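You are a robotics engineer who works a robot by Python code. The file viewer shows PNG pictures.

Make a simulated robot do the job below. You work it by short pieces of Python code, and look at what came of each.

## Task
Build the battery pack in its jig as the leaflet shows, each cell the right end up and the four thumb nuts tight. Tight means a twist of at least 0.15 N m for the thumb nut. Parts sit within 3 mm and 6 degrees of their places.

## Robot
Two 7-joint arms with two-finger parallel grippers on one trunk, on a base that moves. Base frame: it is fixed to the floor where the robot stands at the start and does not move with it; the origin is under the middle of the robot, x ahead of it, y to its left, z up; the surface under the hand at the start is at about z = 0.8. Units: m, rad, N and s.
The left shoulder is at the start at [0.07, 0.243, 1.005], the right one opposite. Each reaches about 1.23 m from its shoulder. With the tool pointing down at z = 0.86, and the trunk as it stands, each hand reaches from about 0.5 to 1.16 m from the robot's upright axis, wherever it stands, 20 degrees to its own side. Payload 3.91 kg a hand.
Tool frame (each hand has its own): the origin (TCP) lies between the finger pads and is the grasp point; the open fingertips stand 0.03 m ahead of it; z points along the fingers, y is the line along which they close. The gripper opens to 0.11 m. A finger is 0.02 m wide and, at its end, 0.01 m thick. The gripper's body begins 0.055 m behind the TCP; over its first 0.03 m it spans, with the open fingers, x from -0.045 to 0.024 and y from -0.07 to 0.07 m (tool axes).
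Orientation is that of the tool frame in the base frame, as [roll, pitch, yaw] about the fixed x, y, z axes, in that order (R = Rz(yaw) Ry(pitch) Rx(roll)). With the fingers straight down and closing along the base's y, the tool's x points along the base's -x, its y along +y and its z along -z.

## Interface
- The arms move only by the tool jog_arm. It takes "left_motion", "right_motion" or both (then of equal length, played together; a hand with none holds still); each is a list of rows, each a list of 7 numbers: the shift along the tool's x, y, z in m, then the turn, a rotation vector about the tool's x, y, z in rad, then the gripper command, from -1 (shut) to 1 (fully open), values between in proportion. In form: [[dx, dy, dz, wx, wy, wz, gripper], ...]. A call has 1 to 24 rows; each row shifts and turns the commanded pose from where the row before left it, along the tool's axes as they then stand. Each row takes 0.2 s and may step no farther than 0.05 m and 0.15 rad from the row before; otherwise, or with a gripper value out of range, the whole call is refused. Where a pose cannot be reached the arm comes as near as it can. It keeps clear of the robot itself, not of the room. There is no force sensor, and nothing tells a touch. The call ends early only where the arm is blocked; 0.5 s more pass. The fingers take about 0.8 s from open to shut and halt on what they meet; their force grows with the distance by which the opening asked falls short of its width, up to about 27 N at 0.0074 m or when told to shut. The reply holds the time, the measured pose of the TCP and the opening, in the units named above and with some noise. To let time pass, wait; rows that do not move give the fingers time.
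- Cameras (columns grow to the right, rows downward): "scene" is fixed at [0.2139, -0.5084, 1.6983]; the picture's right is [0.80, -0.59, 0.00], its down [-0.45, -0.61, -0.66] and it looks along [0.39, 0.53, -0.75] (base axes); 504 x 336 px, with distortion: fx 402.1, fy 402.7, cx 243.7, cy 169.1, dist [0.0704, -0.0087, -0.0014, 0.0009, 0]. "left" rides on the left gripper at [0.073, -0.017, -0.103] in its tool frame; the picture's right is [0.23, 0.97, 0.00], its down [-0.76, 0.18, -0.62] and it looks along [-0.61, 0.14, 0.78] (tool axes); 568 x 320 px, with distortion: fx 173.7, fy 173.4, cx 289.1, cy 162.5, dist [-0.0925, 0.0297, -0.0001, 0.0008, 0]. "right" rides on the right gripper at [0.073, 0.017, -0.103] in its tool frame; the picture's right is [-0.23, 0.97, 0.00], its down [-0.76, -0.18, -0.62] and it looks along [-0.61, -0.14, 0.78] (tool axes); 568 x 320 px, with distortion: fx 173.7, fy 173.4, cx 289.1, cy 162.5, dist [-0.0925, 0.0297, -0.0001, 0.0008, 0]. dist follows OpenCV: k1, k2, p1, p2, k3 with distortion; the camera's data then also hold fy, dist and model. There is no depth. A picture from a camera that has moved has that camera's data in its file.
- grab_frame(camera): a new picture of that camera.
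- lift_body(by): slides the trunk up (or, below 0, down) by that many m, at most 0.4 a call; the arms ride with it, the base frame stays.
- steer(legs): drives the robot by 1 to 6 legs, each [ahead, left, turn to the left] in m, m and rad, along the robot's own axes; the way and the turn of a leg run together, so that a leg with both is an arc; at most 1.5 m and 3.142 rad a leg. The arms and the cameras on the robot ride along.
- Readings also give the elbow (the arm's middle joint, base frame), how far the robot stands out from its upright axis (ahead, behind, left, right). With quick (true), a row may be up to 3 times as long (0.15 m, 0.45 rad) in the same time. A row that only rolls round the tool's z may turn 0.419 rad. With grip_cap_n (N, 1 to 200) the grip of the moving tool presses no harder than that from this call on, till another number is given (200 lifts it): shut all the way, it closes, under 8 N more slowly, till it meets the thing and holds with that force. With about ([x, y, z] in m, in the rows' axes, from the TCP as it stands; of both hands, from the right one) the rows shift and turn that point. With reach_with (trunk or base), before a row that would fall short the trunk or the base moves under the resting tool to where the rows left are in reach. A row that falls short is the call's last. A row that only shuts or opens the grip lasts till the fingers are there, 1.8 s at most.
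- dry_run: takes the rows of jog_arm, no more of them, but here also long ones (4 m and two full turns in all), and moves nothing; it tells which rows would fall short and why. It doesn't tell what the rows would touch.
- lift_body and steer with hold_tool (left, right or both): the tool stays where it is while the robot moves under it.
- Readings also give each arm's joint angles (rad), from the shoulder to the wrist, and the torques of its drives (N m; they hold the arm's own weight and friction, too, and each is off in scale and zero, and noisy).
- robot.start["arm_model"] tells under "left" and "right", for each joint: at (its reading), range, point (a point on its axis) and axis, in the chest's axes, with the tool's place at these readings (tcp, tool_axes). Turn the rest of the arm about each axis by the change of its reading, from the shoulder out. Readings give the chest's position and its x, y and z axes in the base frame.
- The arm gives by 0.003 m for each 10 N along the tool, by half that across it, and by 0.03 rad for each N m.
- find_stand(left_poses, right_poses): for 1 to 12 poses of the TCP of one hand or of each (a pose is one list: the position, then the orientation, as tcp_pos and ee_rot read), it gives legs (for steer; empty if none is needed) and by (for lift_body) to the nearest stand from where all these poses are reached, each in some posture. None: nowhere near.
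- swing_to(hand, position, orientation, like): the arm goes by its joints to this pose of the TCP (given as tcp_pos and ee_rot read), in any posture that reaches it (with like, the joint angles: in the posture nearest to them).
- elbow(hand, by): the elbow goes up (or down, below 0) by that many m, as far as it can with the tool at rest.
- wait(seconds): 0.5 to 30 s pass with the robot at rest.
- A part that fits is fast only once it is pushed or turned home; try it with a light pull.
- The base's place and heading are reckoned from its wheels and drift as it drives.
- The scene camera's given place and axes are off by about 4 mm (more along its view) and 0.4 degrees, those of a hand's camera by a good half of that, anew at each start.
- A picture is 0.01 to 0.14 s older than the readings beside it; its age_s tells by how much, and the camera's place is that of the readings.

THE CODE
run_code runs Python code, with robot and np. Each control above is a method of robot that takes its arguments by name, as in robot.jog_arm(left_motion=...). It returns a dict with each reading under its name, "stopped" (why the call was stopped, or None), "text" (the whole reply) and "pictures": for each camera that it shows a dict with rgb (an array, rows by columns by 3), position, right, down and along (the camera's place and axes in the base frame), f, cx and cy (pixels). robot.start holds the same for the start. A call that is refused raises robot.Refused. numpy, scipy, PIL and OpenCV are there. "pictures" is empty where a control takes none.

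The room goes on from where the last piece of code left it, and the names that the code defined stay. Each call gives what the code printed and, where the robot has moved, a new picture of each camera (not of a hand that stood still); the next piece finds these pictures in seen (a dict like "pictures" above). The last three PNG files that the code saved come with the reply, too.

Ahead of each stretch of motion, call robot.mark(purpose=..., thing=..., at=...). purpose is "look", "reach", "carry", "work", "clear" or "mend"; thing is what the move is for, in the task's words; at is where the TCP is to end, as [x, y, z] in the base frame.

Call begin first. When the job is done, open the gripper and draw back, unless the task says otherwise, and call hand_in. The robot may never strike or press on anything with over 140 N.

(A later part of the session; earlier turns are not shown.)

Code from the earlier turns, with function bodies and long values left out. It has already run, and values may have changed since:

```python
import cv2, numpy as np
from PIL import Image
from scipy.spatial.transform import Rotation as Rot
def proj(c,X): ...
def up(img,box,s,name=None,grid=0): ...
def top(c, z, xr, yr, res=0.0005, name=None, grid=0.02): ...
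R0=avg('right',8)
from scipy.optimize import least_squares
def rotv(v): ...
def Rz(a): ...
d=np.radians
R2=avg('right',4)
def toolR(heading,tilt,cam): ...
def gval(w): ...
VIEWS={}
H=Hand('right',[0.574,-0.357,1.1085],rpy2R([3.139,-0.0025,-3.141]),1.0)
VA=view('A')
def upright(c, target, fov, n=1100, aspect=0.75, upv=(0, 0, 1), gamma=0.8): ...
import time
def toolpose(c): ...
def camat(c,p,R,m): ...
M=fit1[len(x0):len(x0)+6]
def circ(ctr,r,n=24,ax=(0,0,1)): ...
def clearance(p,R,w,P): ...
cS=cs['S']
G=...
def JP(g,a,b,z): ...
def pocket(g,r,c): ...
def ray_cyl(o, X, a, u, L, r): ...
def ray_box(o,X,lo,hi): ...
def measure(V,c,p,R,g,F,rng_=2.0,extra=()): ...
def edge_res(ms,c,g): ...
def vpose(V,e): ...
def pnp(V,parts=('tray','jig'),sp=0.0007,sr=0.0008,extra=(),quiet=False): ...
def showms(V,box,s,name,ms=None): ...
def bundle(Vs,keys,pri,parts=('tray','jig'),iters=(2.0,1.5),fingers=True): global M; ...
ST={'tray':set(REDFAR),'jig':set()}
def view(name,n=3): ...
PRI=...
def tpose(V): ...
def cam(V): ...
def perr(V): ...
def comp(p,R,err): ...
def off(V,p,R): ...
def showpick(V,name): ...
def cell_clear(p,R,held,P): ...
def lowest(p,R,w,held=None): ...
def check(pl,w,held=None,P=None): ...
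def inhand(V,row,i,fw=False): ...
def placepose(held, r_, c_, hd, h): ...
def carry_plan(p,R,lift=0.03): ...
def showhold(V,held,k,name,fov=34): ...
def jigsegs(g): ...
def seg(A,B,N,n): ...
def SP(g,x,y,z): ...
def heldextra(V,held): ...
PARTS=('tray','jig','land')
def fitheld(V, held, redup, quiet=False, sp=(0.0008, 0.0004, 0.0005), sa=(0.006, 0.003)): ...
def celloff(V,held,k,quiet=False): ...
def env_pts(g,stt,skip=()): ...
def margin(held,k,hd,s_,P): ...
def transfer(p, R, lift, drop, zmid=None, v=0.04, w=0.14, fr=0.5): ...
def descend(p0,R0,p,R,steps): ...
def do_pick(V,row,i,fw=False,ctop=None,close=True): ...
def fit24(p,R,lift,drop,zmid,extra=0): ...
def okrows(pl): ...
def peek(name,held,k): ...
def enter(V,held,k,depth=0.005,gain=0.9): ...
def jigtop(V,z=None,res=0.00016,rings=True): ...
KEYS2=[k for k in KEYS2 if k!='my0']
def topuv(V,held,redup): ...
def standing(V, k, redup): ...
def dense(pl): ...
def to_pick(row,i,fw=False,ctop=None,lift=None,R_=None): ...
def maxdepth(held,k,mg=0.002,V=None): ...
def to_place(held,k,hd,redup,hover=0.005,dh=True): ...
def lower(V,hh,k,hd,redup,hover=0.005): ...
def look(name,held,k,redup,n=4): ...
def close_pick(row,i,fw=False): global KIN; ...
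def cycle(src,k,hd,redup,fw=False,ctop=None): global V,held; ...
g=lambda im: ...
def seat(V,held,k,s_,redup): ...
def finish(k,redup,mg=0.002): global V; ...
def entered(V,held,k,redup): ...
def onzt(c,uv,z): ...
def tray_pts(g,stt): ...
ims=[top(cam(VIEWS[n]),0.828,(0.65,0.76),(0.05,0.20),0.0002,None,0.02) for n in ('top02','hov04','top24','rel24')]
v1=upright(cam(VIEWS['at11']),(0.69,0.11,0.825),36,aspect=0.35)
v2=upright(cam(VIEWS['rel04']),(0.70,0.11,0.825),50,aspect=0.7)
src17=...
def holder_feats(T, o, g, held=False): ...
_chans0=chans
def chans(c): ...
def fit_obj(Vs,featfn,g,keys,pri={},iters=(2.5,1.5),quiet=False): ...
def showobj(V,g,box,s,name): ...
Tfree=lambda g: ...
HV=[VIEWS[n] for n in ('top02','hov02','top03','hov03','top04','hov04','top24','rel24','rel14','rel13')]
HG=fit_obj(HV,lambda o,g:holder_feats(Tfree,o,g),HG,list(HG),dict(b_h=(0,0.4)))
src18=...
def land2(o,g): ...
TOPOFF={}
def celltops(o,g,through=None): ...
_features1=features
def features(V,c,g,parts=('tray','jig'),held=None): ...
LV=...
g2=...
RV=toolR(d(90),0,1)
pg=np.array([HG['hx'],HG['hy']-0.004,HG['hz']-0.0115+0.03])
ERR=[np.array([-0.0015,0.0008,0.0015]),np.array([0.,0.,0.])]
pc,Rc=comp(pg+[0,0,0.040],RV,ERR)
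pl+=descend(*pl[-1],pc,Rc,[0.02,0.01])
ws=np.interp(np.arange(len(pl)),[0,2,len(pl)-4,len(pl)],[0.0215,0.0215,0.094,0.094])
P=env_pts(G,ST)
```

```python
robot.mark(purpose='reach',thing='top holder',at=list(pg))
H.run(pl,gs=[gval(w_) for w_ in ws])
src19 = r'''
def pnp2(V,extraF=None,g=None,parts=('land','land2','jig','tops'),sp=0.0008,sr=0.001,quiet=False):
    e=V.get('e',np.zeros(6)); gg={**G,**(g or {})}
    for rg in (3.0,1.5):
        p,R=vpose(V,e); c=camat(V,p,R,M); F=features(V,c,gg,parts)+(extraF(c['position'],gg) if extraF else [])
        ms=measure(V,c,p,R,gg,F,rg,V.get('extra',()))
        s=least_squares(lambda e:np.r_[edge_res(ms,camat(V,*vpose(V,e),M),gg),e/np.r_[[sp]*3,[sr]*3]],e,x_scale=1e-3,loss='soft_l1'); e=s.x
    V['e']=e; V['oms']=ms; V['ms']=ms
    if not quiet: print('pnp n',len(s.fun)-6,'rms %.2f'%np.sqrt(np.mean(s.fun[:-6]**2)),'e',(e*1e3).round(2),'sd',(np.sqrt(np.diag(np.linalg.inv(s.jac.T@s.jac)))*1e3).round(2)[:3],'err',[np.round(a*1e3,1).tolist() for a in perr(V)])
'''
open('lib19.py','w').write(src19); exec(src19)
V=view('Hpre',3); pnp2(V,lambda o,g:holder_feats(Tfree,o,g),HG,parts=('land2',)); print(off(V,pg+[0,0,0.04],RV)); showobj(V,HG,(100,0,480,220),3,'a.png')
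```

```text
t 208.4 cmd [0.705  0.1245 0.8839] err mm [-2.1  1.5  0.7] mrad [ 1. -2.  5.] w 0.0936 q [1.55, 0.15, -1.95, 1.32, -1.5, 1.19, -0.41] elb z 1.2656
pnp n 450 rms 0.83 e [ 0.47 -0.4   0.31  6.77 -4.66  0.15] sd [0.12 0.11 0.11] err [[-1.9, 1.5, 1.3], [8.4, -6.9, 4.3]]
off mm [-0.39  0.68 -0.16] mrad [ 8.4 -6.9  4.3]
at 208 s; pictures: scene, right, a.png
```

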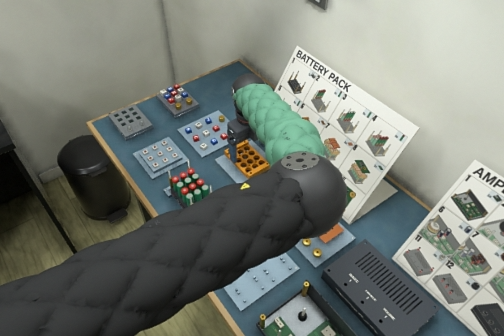

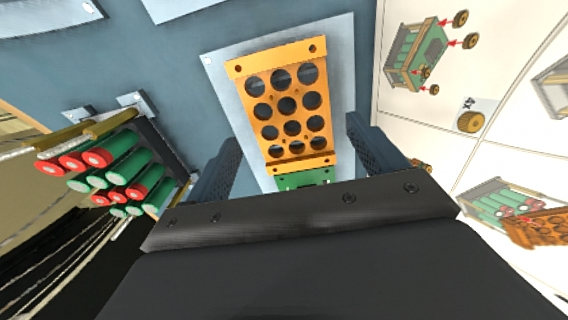

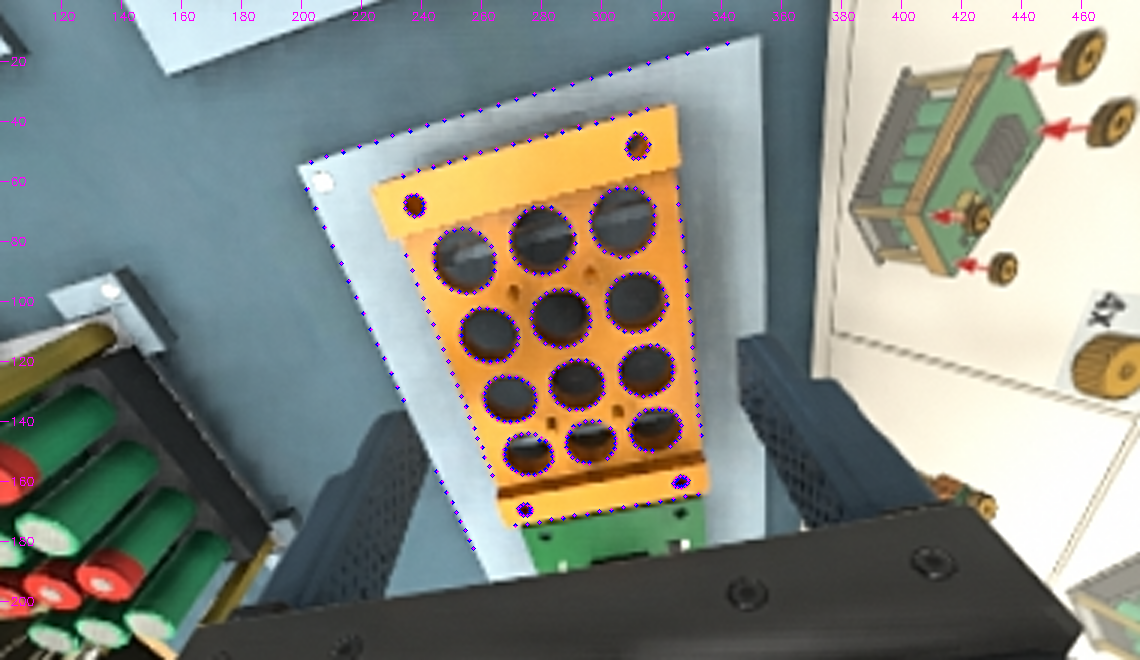

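```python
G.update(HG); G['ztop']=G['zp']+0.045
_features2=features
def features(V,c,g,parts=('tray','jig'),held=None):
    F=_features2(V,c,g,tuple(p_ for p_ in parts if p_!='tops' or (len(V['st']['jig'])==12 and c['position'][2]>0.95)))
    if 'holder' in parts and c['position'][2]>0.93 and V.get('holder_free',True): F+=holder_feats(Tfree,c['position'],g)
    return F
BV=['A','B','pre1','pre03','pre11','pre15','h1','hov11','hov21','top02','hov02','hov22','hov03','top04','hov04','hov23','hov14','top24','rel24','Hpre']
KEYS3=KEYS2+['my0','qx0','qy1','ty1','tx0','tx1','lz','tz','ztop','b_cp','b_cm']+list(HG)
PRI.update(tz=(0.803,0.002),lz=(0.806,0.001),b_cp=(0,0.5),b_cm=(0.5,0.5),b_h=(0,0.4),my0=(0.2312,0.002))
Gold=dict(G); Mold=M.copy()
t0=time.time(); bundle([VIEWS[n] for n in BV],KEYS3,PRI,('tray','jig','land','land2','tops','holder'),iters=(1.5,)); print(time.time()-t0)
```

```text
{'jx': (0.5036, 0.0002), 'jy': (0.1162, 0.0002), 'jyaw': (0.0003, 0.0005), 'zp': (0.8281, 0.0002), 'rp': (0.0092, 0.0001), 'cx': (0.5136, 0.0002), 'cy': (-0.1148, 0.0002), 'cyaw': (-0.0009, 0.0006), 'zc': (0.8155, 0.0002), 'rc': (0.0091, 0.0), 'cpx': (0.0421, 0.0001), 'cpy': (0.0321, 0.0), 'lred': (0.0095, 0.0001), 'rdisc': (0.0076, 0.0001), 'rbut': (0.0038, 0.0001), 'px': (0.03, 0.0), 'py': (0.055, 0.0), 'b_p': (-0.1048, 0.0413), 'b_g': (-0.3024, 0.0569), 'b_d': (-0.1122, 0.1008), 'b_rod': (0.2531, 0.0518), 'zr': (0.8945, 0.0002), 'rtip': (0.002, 0.0001), 'zb': (0.8633, 0.0004), 'rhex': (0.0055, 0.0001), 'bx': (0.04, 0.0002), 'by': (0.0487, 0.0003), 'b_t': (-0.0862, 0.1344), 'b_y': (-0.1892, 0.0806), 'b_e': (-0.444, 0.1617), 'sx': (0.5085, 0.0002), 'sy': (0.3057, 0.0004), 'sz': (0.8218, 0.0004), 'sp': (0.0319, 0.0001), 'syaw': (-0.0, 0.0006), 'rs': (0.0034, 0.0), 'kx0': (0.4464, 0.0002),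 'kx1': (0.5704, 0.0002), 'ky0': (0.2439, 0.0002), 'mx0': (0.6082, 0.0002), 'tx': (0.4028, 0.0003), 'kz': (0.806, 0.0003), 'my0': (0.2309, 0.0002), 'qx0': (0.6332, 0.0002), 'qy1': (0.2011, 0.0002), 'ty1': (-0.0096, 0.0002), 'tx0': (0.4252, 0.0002), 'tx1': (0.6016, 0.0002), 'lz': (0.8059, 0.0002), 'tz': (0.8001, 0.0004), 'ztop': (0.8728, 0.0002), 'b_cp': (-0.1999, 0.0992), 'b_cm': (0.547, 0.0976), 'hx': (0.7034, 0.0002), 'hy': (0.1291, 0.0002), 'hz': (0.8264, 0.0002), 'hyaw': (0.0006, 0.0006), 'rh': (0.0095, 0.0001), 'rb': (0.0029, 0.0001), 'rail': (0.0086, 0.0001), 'th': (0.0102, 0.0002), 'hw': (0.0401, 0.0001), 'hl': (0.0619, 0.0001), 'b_h': (-0.3225, 0.0461)}
M [-0.62 -1.22  0.06 -2.51  2.57  0.59] [0.16 0.12 0.25 0.36 0.4  0.36] [0.0009 0.0096 0.0288]
 e [ 0.5 -0.5  0.6  0.1  0.2 -0.6] 507 0.4
 e [ 0.7 -0.   0.2  0.3  0.  -0.6] 776 0.51
 e [ 0.4  0.9  0.2 -0.   0.2  0.3] 546 0.56
 e [ 0.  -0.1  0.2  0.2  0.4 -0.1] 379 0.51
 e [-0.2  0.3  0.4 -0.7 -0.8 -0.2] 207 0.51
 e [ 0.  -0.2 -0.1 -0.3 -0.7  0.1] 267 0.64
 e [ 0.   0.  -0.8 -0.  -0.1  0.2] 210 0.32
 e [-0.1  0.  -0.2 -0.7 -0.1  0.2] 330 0.45
 e [ 0.1 -0.4 -0.6  0.1 -0.1  0. ] 339 0.41
 e [-0.1  0.3 -0.4 -0.1  0.3 -0.2] 648 0.42
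 e [-0.2  0.  -0.1 -0.2 -0.1  0.1] 675 0.4
 e [-0.9 -0.6  0.5  0.   0.2  0.6] 338 0.43
 e [ 0.4  0.2  0.1  0.1 -0.7 -1.3] 635 0.4
 e [-1.1 -0.1 -0.4 -0.5 -0.3  0.2] 741 0.41
 e [-0.7  0.7  0.4  0.1 -0.5  0.2] 528 0.41
 e [-0.  -0.5  0.4 -0.1  0.1 -0.3] 319 0.38
 e [-0.1 -0.1 -0.6 -0.   0.4 -0.2] 310 0.46
 e [-0.5  0.3 -0.3  0.1 -0.2  0. ] 503 0.4
 e [ 0.5  0.2  0.3  0.2  0.8 -0.9] 672 0.47
 e [ 0.7 -0.1 -0.3  0.5 -0.1  0.8] 648 0.51
38.837424993515015
at 208 s; pictures: none, as the robot has not moved
```

```python
HG={k:G[k] for k in HG}
pg=np.array([HG['hx'],HG['hy']-0.004,HG['hz']-0.013+0.03]); print(off(V,pg+[0,0,0.0415],RV))
pc,Rc=comp(pg,RV,perr(V))
H.run(descend(H.p,H.R,pc,Rc,[0.012,0.016,0.01,0.004]),show=False)
H.grip(-1.0)
V=view('Hgrip',3); pnp2(V,None,None,parts=('land2','jig')); print(off(V,pg,RV))
hh=fit_obj([V],lambda o,g:holder_feats(Tfree,o,g),HG,['hx','hy','hz','hyaw']); showobj(V,hh,(100,0,480,220),3,'a.png')
```

```text
off mm [-0.06  1.13 -0.2 ] mrad [ 2.2 -2.4  4.9]
t 210.7 cmd [0.7051 0.1233 0.8426] err mm [-2.9  1.5  1.3] mrad [2. 1. 4.] w 0.0795 q [1.5, 0.14, -1.96, 1.28, -1.52, 1.16, -0.42] elb z 1.2399
pnp n 47 rms 0.74 e [-0.94  0.32 -0.   -0.05 -0.08 -0.82] sd [0.42 0.06 0.69] err [[-2.9, 0.9, 0.4], [1.9, 0.1, 2.0]]
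off mm [-1.24 -0.86 -0.32] mrad [-0.3  2.5 -3. ]
{'hx': 0.7018, 'hy': 0.1293, 'hz': 0.8256, 'hyaw': -0.0007} n 315 rms 0.79
at 211 s; pictures: scene, right, a.png
```

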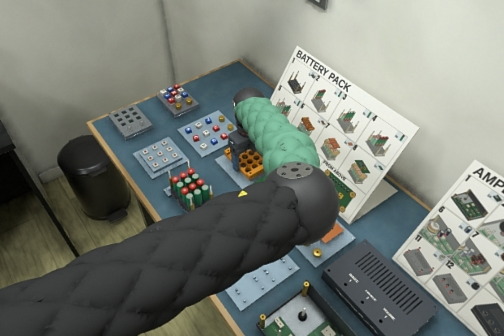

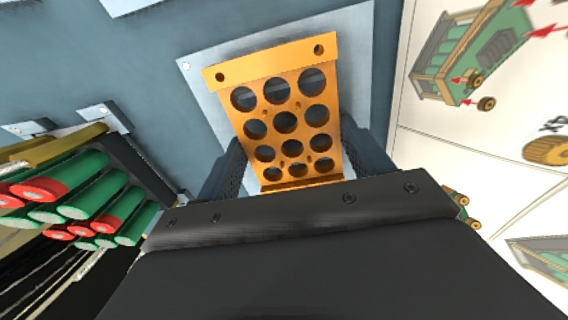

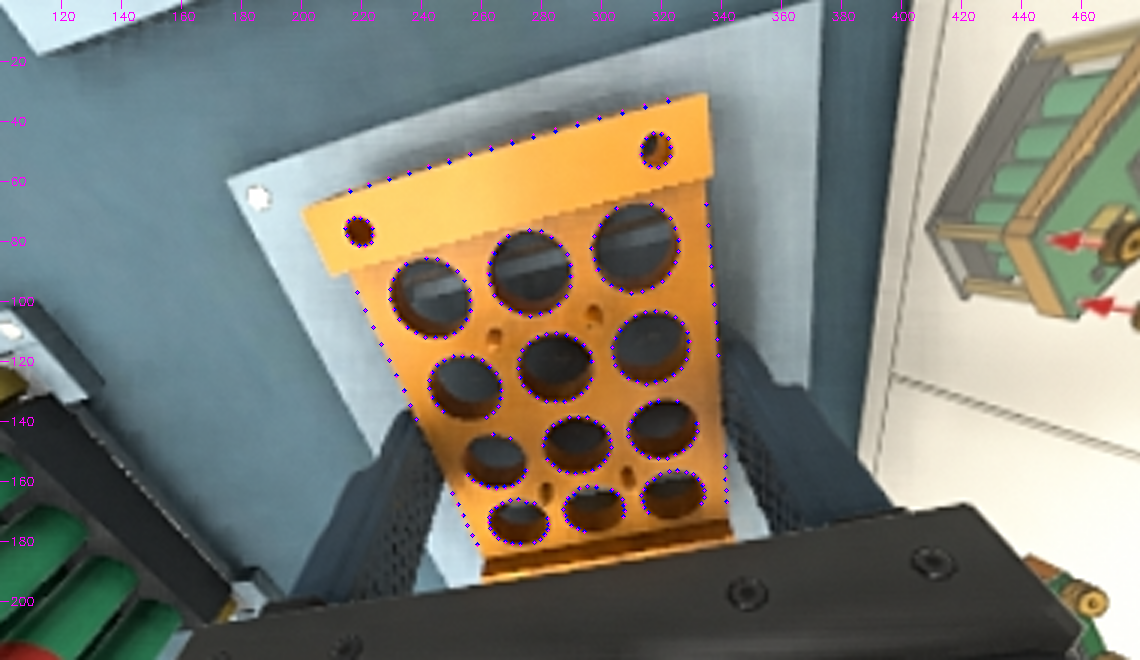

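```python
src20 = r'''
def fit_inhand(V,featfn,T0,g,sig=(0.002,0.002,0.002,0.02,0.02,0.02),bias=None,iters=(3.0,1.5),quiet=False):
    # T0=(origin,R) of the part in the tool frame; featfn(T,o,g)
    c=camat(V,np.zeros(3),np.eye(3),M); gg={**G,**g}; keys=['_0','_1','_2','_3','_4','_5']; gg.update(dict.fromkeys(keys,0.0))
    T=lambda g:(T0[0]+T0[1]@[g['_0'],g['_1'],g['_2']],T0[1]@rotv([g['_3'],g['_4'],g['_5']]))
    ks=keys+([bias] if bias else []); z0=np.array([gg[k] for k in ks]); sg=np.r_[sig,[0.3] if bias else []]
    for rg in iters:
        ms=measure(V,c,np.zeros(3),np.eye(3),gg,featfn(T,c['position'],gg),rg)
        def f(z):
            g2=dict(gg); g2.update(zip(ks,z)); return np.r_[edge_res(ms,c,g2),(z-z0)/sg]
        s=least_squares(f,[gg[k] for k in ks],x_scale=sg,loss='soft_l1'); gg.update(zip(ks,map(float,s.x)))
    V['ims']=(ms,gg)
    if not quiet: print('inhand n',len(s.fun)-len(ks),'rms %.2f'%np.sqrt(np.mean(s.fun**2)),'d',(s.x[:6]*1e3).round(2),s.x[6:].round(2),'sd',(np.sqrt(np.diag(np.linalg.inv(s.jac.T@s.jac)))[:6]*1e3).round(2))
    return T(gg)
def inworld(V,T):
    p,R=tpose(V); return p+R@T[0],R@T[1]
def tool_for(T,O,Ro):
    R=Ro@T[1].T; return O-R@T[0],R
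def holder_mask(O,R):
    def mf(o,X):
        ol=(o-O)@R; Xl=(X-O)@R; hid=ray_box(ol,Xl,np.array([-0.042,-0.064,-0.0115]),np.array([0.042,0.064,0.001]))
        for s in (1,-1): hid|=ray_box(ol,Xl,np.array([-0.042,min(s*0.046,s*0.064),0]),np.array([0.042,max(s*0.046,s*0.064),0.0105]))
        thr=np.zeros(len(X),bool); D=Xl-ol
        for r_ in range(3):
            for c_ in (1,2,3,4):
                cc=np.array([(r_-1)*0.024,(2.5-c_)*0.024]); okk=np.ones(len(X),bool)
                for z in (0,-0.0103):
                    t=np.minimum((z-ol[2])/D[:,2],1); okk&=np.linalg.norm(ol[:2]+t[:,None]*D[:,:2]-cc,axis=1)<0.0082
                thr|=okk
        return ~hid|thr
    return mf
'''
open('lib20.py','w').write(src20); exec(src20)
p,R=tpose(V); O,Ro=Tfree(hh); TH=(R.T@(O-p),R.T@Ro)
TH=fit_inhand(V,holder_feats,TH,HG,bias='b_h'); print(TH)
JO=lambda z:JP(G,0,0,z); JR=Rz(G['jyaw'])
pt_,Rt=tool_for(TH,JO(G['zr']+0.0102+0.006),JR)
ERRV=[np.array([-0.0018,0.0012,0.0013]),np.array([0.001,-0.001,0.002])]
pc,Rc=comp(pt_,Rt,ERRV)
pl=H.plan([(H.p+[0,0,0.05],H.R),(np.array([0.62,0.5*(H.p[1]+pc[1]),pc[2]+0.018]),Rc),(pc+[0.0,0,0.014],Rc)],v=0.032); pl+=descend(*pl[-1],pc,Rc,[0.009,0.005])
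print([(round(float(a[0]),3),round(float(a[2]-0.017-0.0102-0.0),3)) for a,b in pl]); print(H.dry(pl))
```

```text
inhand n 315 rms 0.69 d [-0.01 -0.04 -0.1   0.93 -1.19  0.02] [-0.2] sd [0.03 0.04 0.08 1.69 2.49 0.69]
(array([ 0.0050022 , -0.00028087,  0.01757659]), array([[ 0.00224233,  0.99999675, -0.00121159],
       [ 0.99999072, -0.00224678, -0.00367675],
       [-0.00367946, -0.00120333, -0.99999251]]))
[(0.705, 0.832), (0.705, 0.862), (0.692, 0.888), (0.667, 0.904), (0.639, 0.915), (0.609, 0.918), (0.579, 0.918), (0.549, 0.917), (0.519, 0.915), (0.506, 0.914), (0.506, 0.905), (0.506, 0.9)]
every row is in reach
at 211 s; pictures: scene
```

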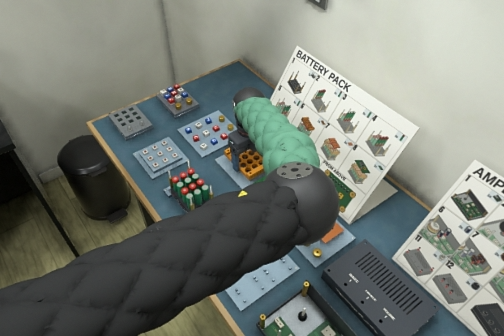

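```python
robot.mark(purpose='carry',thing='top holder',at=list(tool_for(TH,JO(G['zb']+0.0102),JR)[0]))
H.run(pl)
def lookH(name,T,n=4):
    V=view(name,n); V['holder_free']=False; T=fit_inhand(V,holder_feats,T,HG,bias='b_h')
    V['maskfn']=holder_mask(*inworld(V,T)); pnp2(V,parts=('land','land2','jig','tops'))
    O,Ro=inworld(V,T); o=O-JO(0); w=Rot.from_matrix(Ro@JR.T).as_rotvec()
    print('holder off mm',(o[:2]*1e3).round(2),'bottom z %.4f'%(O[2]-0.0102),'rot mrad',(w*1e3).round(1),V['r']['right_joint torques'])
    print(' bolt holes off',[((O+Ro@[a*0.03,b*0.055,-0.0102]-JP(G,a*0.03,b*0.055,0))[:2]*1e3).round(1).tolist() for a in (1,-1) for b in (1,-1)])
    return V,T,O,Ro
V,TH,O,Ro=lookH('Hhov',TH); showms(V,(60,0,540,230),3,'a.png')
```

```text
t 213.7 cmd [0.5057 0.1101 0.927 ] err mm [-2.2  1.9  3. ] mrad [ 2. -1.  3.] w 0.0795 q [1.66, 0.27, -1.97, 1.86, -1.61, 1.18, 0.02] elb z 1.3192
inhand n 313 rms 0.76 d [ 0.    0.01 -0.03  0.63 -0.87  0.3 ] [-0.18] sd [0.03 0.04 0.08 1.61 2.53 0.69]
pnp n 86 rms 0.92 e [-1.21 -0.01  0.03 -0.45  0.04  0.13] sd [0.14 0.15 0.16] err [[-2.4, 1.3, 3.2], [2.0, -1.8, 1.8]]
holder off mm [-0.61  0.15] bottom z 0.9023 rot mrad [ 1.7 -1.7  0.1] [45.89, 0.24, 18.14, -0.76, 0.1, 0.03, -0.03]
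 bolt holes off [[-0.6, 0.2], [-0.6, 0.2], [-0.6, 0.2], [-0.6, 0.2]]
at 214 s; pictures: scene, right, a.png
```

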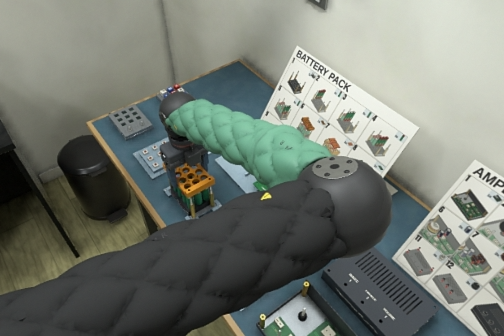

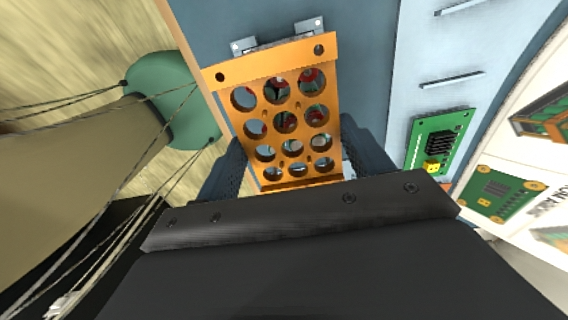

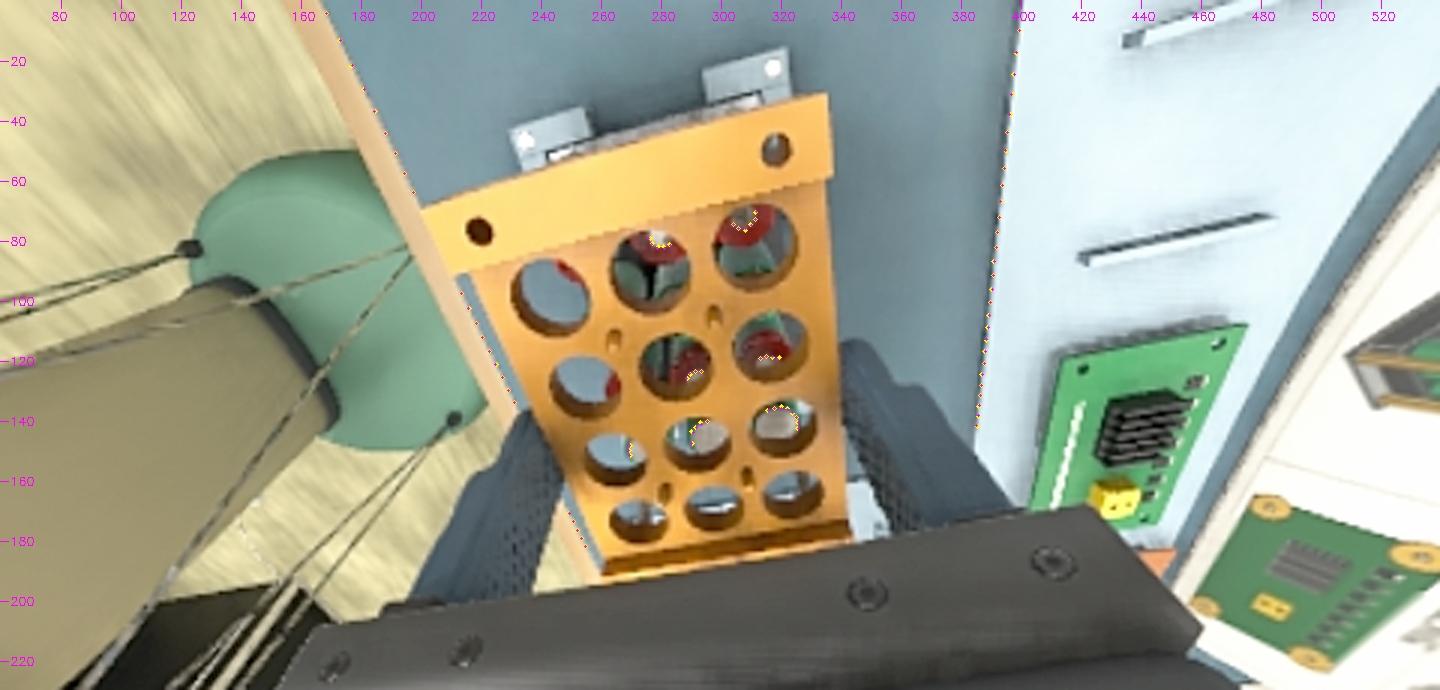

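```python
src21 = r'''
G.update(kxo=0.0505,kyo=0.073,kxi=0.022,kyi=0.045,kzt=0.809)
def clamps(o,g):
    F=[]
    for a in (1,-1):
        for b in (1,-1):
            ed=[lambda g,o,a=a,b=b:seg(JP(g,a*(g['kxi']+0.003),b*g['kyo'],g['kzt']),JP(g,a*(g['kxo']-0.003),b*g['kyo'],g['kzt']),(0,b,0),9),
                lambda g,o,a=a,b=b:seg(JP(g,a*g['kxo'],b*(g['kyi']+0.003),g['kzt']),JP(g,a*g['kxo'],b*(g['kyo']-0.003),g['kzt']),(a,0,0),9),
                lambda g,o,a=a,b=b:seg(JP(g,a*g['kxi'],b*0.066,g['kzt']),JP(g,a*g['kxi'],b*0.071,g['kzt']),(-a,0,0),3)]
            for fn in ed:
                X=fn(g,o)[0]; hid=ray_box(o-JP(g,0,0,0),X-JP(g,0,0,0),np.array([-0.042,-0.051,0.80]),np.array([0.042,0.051,0.8295]))
                F.append(dict(fn=fn,ch='l',sign=-1,bias=None,own=None,chk=lambda i,o:(i-o>25)&(i>120)&(i<245),sd=0.35,mask=~hid,span=1.5))
    return F
_features3=features
def features(V,c,g,parts=('tray','jig'),held=None):
    F=_features3(V,c,g,parts)
    if 'clamps' in parts:
        F2=clamps(c['position'],g); mf=V.get('maskfn')
        if mf is not None:
            for f in F2: f['mask']=f['mask']&mf(c['position'],f['fn'](g,c['position'])[0])
        F+=F2
    return F
'''
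open('lib21.py','w').write(src21); exec(src21)
CV=[VIEWS[n] for n in ('A','B','h1','hov11','hov21','top02','hov02','hov22','hov03','top04','hov04','hov23','hov14','top24','rel24','Hpre')]
g3={k:G[k] for k in ('kxo','kyo','kxi','kyi','kzt')}
g3=fit_obj(CV,clamps,g3,['kxo','kyo','kxi','kzt'],iters=(3,2,1.3)); G.update(g3)
for V_ in CV: fit_obj([V_],clamps,{**g3,'jx':G['jx'],'jy':G['jy']},['jx','jy'],dict(jx=(G['jx'],0.001),jy=(G['jy'],0.001)),iters=(1.5,))
PARTS2=('land','land2','jig','tops','clamps')
G['b_cm_lit']=G['b_cm']; G['b_cm']=0.1
V=VIEWS['Hhov']; pnp2(V,parts=('land2','clamps')); O,Ro=inworld(V,TH); print(((O-JO(0))*1e3).round(2)); pnp2(V,parts=PARTS2); O,Ro=inworld(V,TH); print(((O-JO(0))*1e3).round(2)); showms(V,(160,0,420,200),5,'a.png')
```

```text
Traceback (most recent call last):
  File "code75", line 28, in <module>
    g3=fit_obj(CV,clamps,g3,['kxo','kyo','kxi','kzt'],iters=(3,2,1.3)); G.update(g3)
KeyError: 'jx'
at 214 s; pictures: none, as the robot has not moved
```

```python
cl=lambda o,g:clamps(o,{**G,**g})
g3=fit_obj(CV,cl,g3,['kxo','kyo','kxi','kzt'],iters=(3,2,1.3)); G.update(g3)
for V_ in CV: fit_obj([V_],cl,{**g3,'jx':G['jx'],'jy':G['jy']},['jx','jy'],dict(jx=(G['jx'],0.001),jy=(G['jy'],0.001)),iters=(1.5,))
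PARTS2=('land','land2','jig','tops','clamps')
G['b_cm_lit']=G['b_cm']; G['b_cm']=0.1
V=VIEWS['Hhov']; pnp2(V,parts=('land2','clamps')); O,Ro=inworld(V,TH); print(((O-JO(0))*1e3).round(2)); pnp2(V,parts=PARTS2); O,Ro=inworld(V,TH); print(((O-JO(0))*1e3).round(2)); showms(V,(160,0,420,200),5,'a.png')
```

```text
{'kxo': 0.0508, 'kyo': 0.0728, 'kxi': 0.0218, 'kzt': 0.809} n 470 rms 0.65
{'jx': 0.5036, 'jy': 0.1156} n 41 rms 0.56
{'jx': 0.5035, 'jy': 0.1161} n 55 rms 0.55
{'jx': 0.5034, 'jy': 0.1161} n 9 rms 0.20
{'jx': 0.5033, 'jy': 0.1161} n 36 rms 0.41
{'jx': 0.5035, 'jy': 0.1161} n 29 rms 0.38
{'jx': 0.5034, 'jy': 0.116} n 16 rms 0.48
{'jx': 0.5034, 'jy': 0.1163} n 19 rms 0.86
{'jx': 0.5034, 'jy': 0.1163} n 39 rms 0.43
{'jx': 0.5034, 'jy': 0.1166} n 19 rms 0.57
{'jx': 0.5034, 'jy': 0.1162} n 48 rms 0.47
{'jx': 0.5034, 'jy': 0.1162} n 41 rms 0.61
{'jx': 0.5034, 'jy': 0.1161} n 30 rms 0.27
{'jx': 0.5035, 'jy': 0.1161} n 21 rms 0.41
{'jx': 0.5034, 'jy': 0.1164} n 22 rms 0.61
{'jx': 0.5034, 'jy': 0.1162} n 37 rms 0.53
{'jx': 0.5037, 'jy': 0.1161} n 39 rms 0.43
pnp n 63 rms 0.54 e [-1.02 -0.2  -0.22 -0.66  0.31 -0.07] sd [0.19 0.17 0.26] err [[-2.2, 1.1, 2.9], [1.8, -1.5, 1.6]]
[-4.2000e-01 -4.0000e-02  9.1229e+02]
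pnp n 115 rms 0.69 e [-1.14 -0.18  0.05 -0.79  0.23 -0.19] sd [0.13 0.14 0.15] err [[-2.4, 1.1, 3.2], [1.7, -1.6, 1.5]]
[-5.4000e-01 -3.0000e-02  9.1256e+02]
at 214 s; pictures: a.png
```

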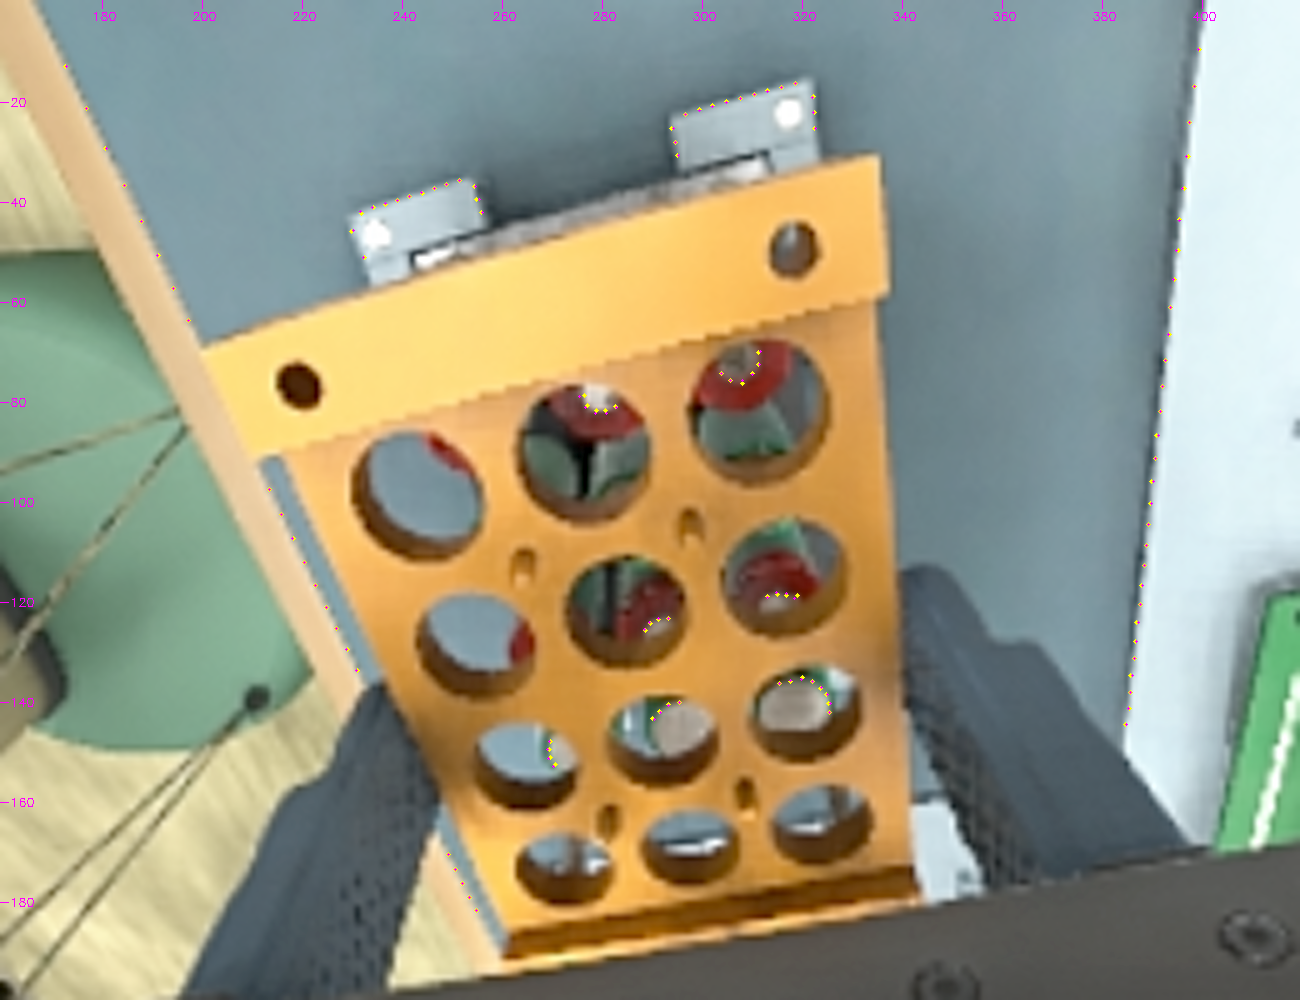

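```python
def lookH(name,T,n=4):
    V=view(name,n); V['holder_free']=False; T=fit_inhand(V,holder_feats,T,HG,bias='b_h')
    V['maskfn']=holder_mask(*inworld(V,T)); pnp2(V,parts=PARTS2)
    O,Ro=inworld(V,T); o=O-JO(0); w=Rot.from_matrix(Ro@JR.T).as_rotvec()
    print('holder off mm',(o[:2]*1e3).round(2),'bottom z %.4f'%(O[2]-0.0102),'rot mrad',(w*1e3).round(1),V['r']['right_joint torques'])
    return V,T,O,Ro
a=H.p+[0.0005,0.0,-0.004]
H.run([(a,H.R)]+descend(a,H.R,a-[0,0,0.009],H.R,[0.0025,0.002,0.002,0.0025]))
V,TH,O,Ro=lookH('Hin',TH)
```

```text
t 215.1 cmd [0.5062 0.1101 0.914 ] err mm [-1.4  1.4  2.4] mrad [ 2. -1.  3.] w 0.0795 q [1.64, 0.26, -1.98, 1.85, -1.63, 1.17, 0.02] elb z 1.3096
inhand n 304 rms 0.69 d [ 0.    0.01  0.01  0.37  0.85 -0.12] [-0.19] sd [0.03 0.04 0.08 1.69 2.58 0.73]
pnp n 129 rms 0.73 e [-0.5  -0.69 -0.41 -0.11  2.09 -0.34] sd [0.14 0.09 0.13] err [[-1.7, 0.6, 1.6], [1.6, -1.3, 1.0]]
holder off mm [ 0.57 -0.56] bottom z 0.8878 rot mrad [ 1.6 -0.3 -0.8] [46.78, 0.29, 18.48, -0.62, 0.19, 0.17, -0.03]
at 215 s; pictures: scene, right
```

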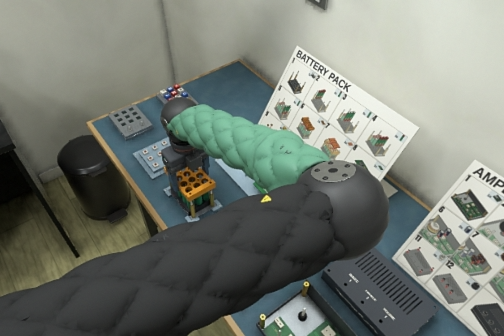

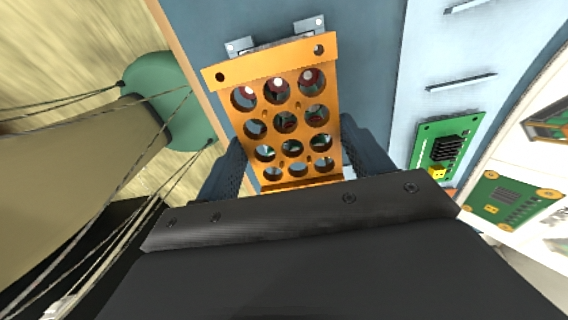

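```python
a=H.p+[-0.00045,0.00045,-0.004]
H.run([(a,H.R)]+descend(a,H.R,a-[0,0,0.0085],H.R,[0.005,0.0035]))
V,TH,O,Ro=lookH('Hin2',TH)
```

```text
t 216.2 cmd [0.5058 0.1105 0.9015] err mm [-2.1  1.9  1.3] mrad [ 2. -1.  3.] w 0.0795 q [1.62, 0.26, -1.99, 1.84, -1.64, 1.16, 0.02] elb z 1.3005
inhand n 292 rms 0.76 d [ 0.01  0.   -0.04 -0.52  1.52 -0.13] [-0.18] sd [0.03 0.05 0.09 1.86 2.65 0.77]
pnp n 166 rms 0.87 e [-0.51 -0.22  0.42 -1.07  0.04 -0.49] sd [0.07 0.09 0.11] err [[-2.2, 1.3, 1.1], [0.4, -0.8, 0.1]]
holder off mm [-0.34  0.58] bottom z 0.8747 rot mrad [-0.1  1.7 -1.9] [47.36, -0.27, 19.0, -0.58, 0.07, -0.05, -0.1]
at 216 s; pictures: scene, right
```

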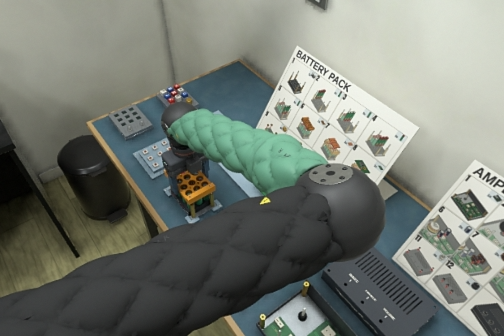

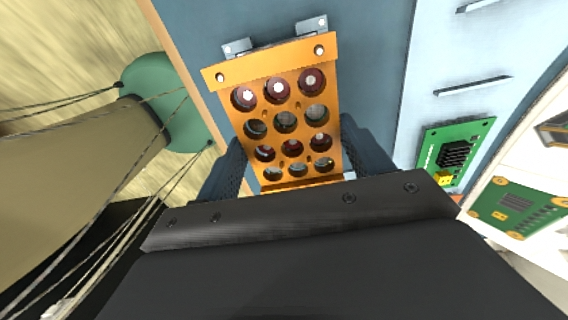

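```python
a=H.p+[0.0002,-0.00035,-0.0012]
H.run([(a,H.R)]+descend(a,H.R,a-[0,0,0.006],H.R,[0.0018,0.002,0.0022]))
V,TH,O,Ro=lookH('Hin3',TH)
```

```text
t 217.5 cmd [0.506  0.1102 0.8943] err mm [-2.7  2.2  1. ] mrad [ 2. -1.  3.] w 0.0795 q [1.63, 0.26, -2.01, 1.84, -1.64, 1.15, 0.02] elb z 1.3001
inhand n 276 rms 0.84 d [-0.03 -0.04 -0.2  -1.07 -1.21  0.27] [-0.12] sd [0.03 0.05 0.1  2.04 2.81 0.81]
pnp n 215 rms 0.85 e [-0.22 -1.13 -0.21 -1.27 -0.15  0.73] sd [0.05 0.05 0.09] err [[-2.5, 1.2, 0.8], [0.0, -1.2, 1.1]]
holder off mm [-0.43  0.07] bottom z 0.8671 rot mrad [-1.5  0.1 -0.6] [46.55, 0.67, 18.49, -0.52, 0.13, 0.22, -0.02]
at 217 s; pictures: scene, right
```

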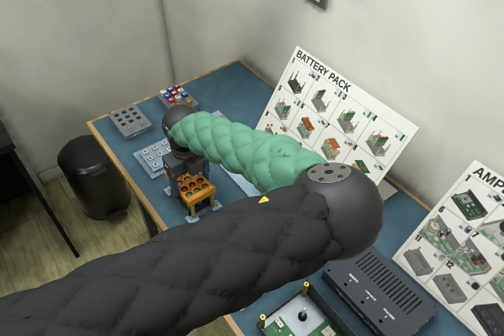

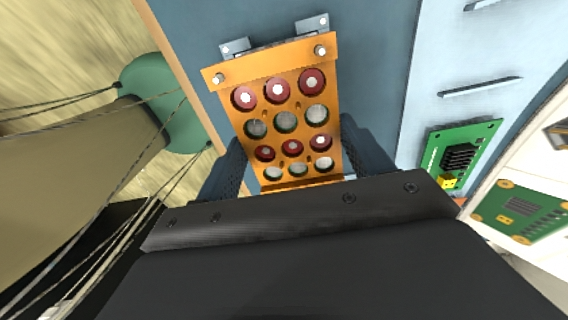

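```python
H.run(descend(H.p,H.R,H.p+[0.0002,0,-0.0062],H.R,[0.0026,0.002,0.0016]))
V,TH,O,Ro=lookH('Hin4',TH)
```

```text
t 218.2 cmd [0.5062 0.1102 0.8881] err mm [-3.1  0.8  3.1] mrad [ 2. -1.  3.] w 0.0795 q [1.62, 0.25, -2.01, 1.84, -1.65, 1.14, 0.02] elb z 1.2952
inhand n 262 rms 0.70 d [ 0.03 -0.04  0.1  -0.58  0.62  0.02] [0.09] sd [0.03 0.05 0.1  1.98 2.78 0.81]
pnp n 287 rms 0.90 e [-0.19  0.15 -1.   -2.04  0.62  0.09] sd [0.04 0.05 0.08] err [[-2.5, 1.0, 1.9], [-0.5, -0.5, 0.8]]
holder off mm [-0.21 -0.19] bottom z 0.8620 rot mrad [-2.6  1.4 -0.8] [46.73, 0.99, 18.52, 0.22, 0.08, 0.05, -0.04]
at 218 s; pictures: scene, right
```

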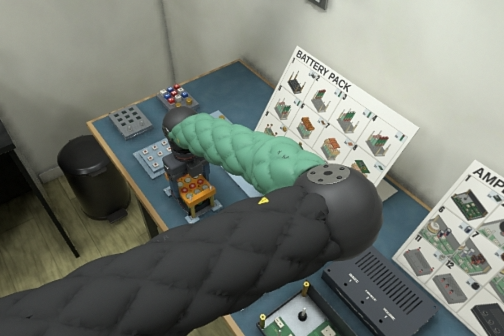

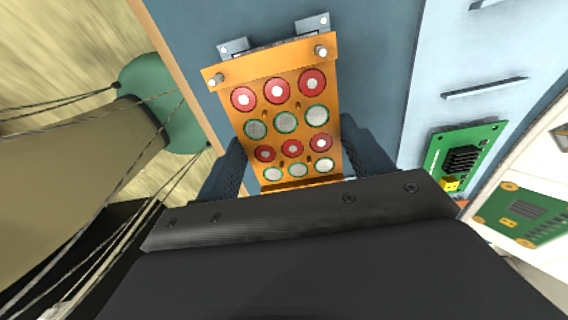

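```python
robot.mark(purpose='clear',thing='top holder',at=list(H.p+[0,0,0.04]))
H.grip(gval(0.09))
V=view('Hrel',4); V['holder_free']=False; O0,R0_=O,Ro; V['maskfn']=holder_mask(O,Ro); pnp2(V,parts=PARTS2)
HJ=dict(HG,hx=G['jx'],hy=G['jy'],hz=0.872); HJ=fit_obj([V],lambda o,g:holder_feats(Tfree,o,g),HJ,['hx','hy','hz','hyaw'])
cR2=camat(R2,*toolpose(R2),M); cR0=camat(R0,*toolpose(R0),M)
ims=[top(c,0.812,(0.635,0.785),(-0.235,-0.075),0.00025,None,0.02) for c in (cam(VA),cR0,cS,cam(VIEWS['Hhov']))]
Image.fromarray(np.vstack([np.hstack(ims[:2]),np.hstack(ims[2:])])).save('a.png')
v1=upright(cam(VIEWS['pre11']),(0.72,-0.15,0.812),26,aspect=0.3); v2=upright(cam(VIEWS['at11']),(0.72,-0.15,0.812),26,aspect=0.3); v3=upright(cam(VIEWS['at15']),(0.66,-0.17,0.812),90,aspect=0.5)
Image.fromarray(np.vstack([up(v['rgb'],(0,0,1100,v['rgb'].shape[0]),1,None,100) for v in (v1,v2,v3)])).save('b.png')
```

```text
t 219.0 cmd [0.5062 0.1102 0.8881] err mm [-3.6  0.7  3.4] mrad [2. 1. 3.] w 0.0906 q [1.62, 0.25, -2.01, 1.84, -1.65, 1.15, 0.02] elb z 1.2952
pnp n 296 rms 0.87 e [-0.15  0.15 -1.05 -2.51 -0.16 -0.14] sd [0.04 0.04 0.07] err [[-2.9, 0.9, 2.1], [-1.3, -0.1, 0.7]]
{'hx': 0.5036, 'hy': 0.1156, 'hz': 0.8722, 'hyaw': 0.0022} n 56 rms 0.26
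at 219 s; pictures: scene, right, a.png, b.png
```

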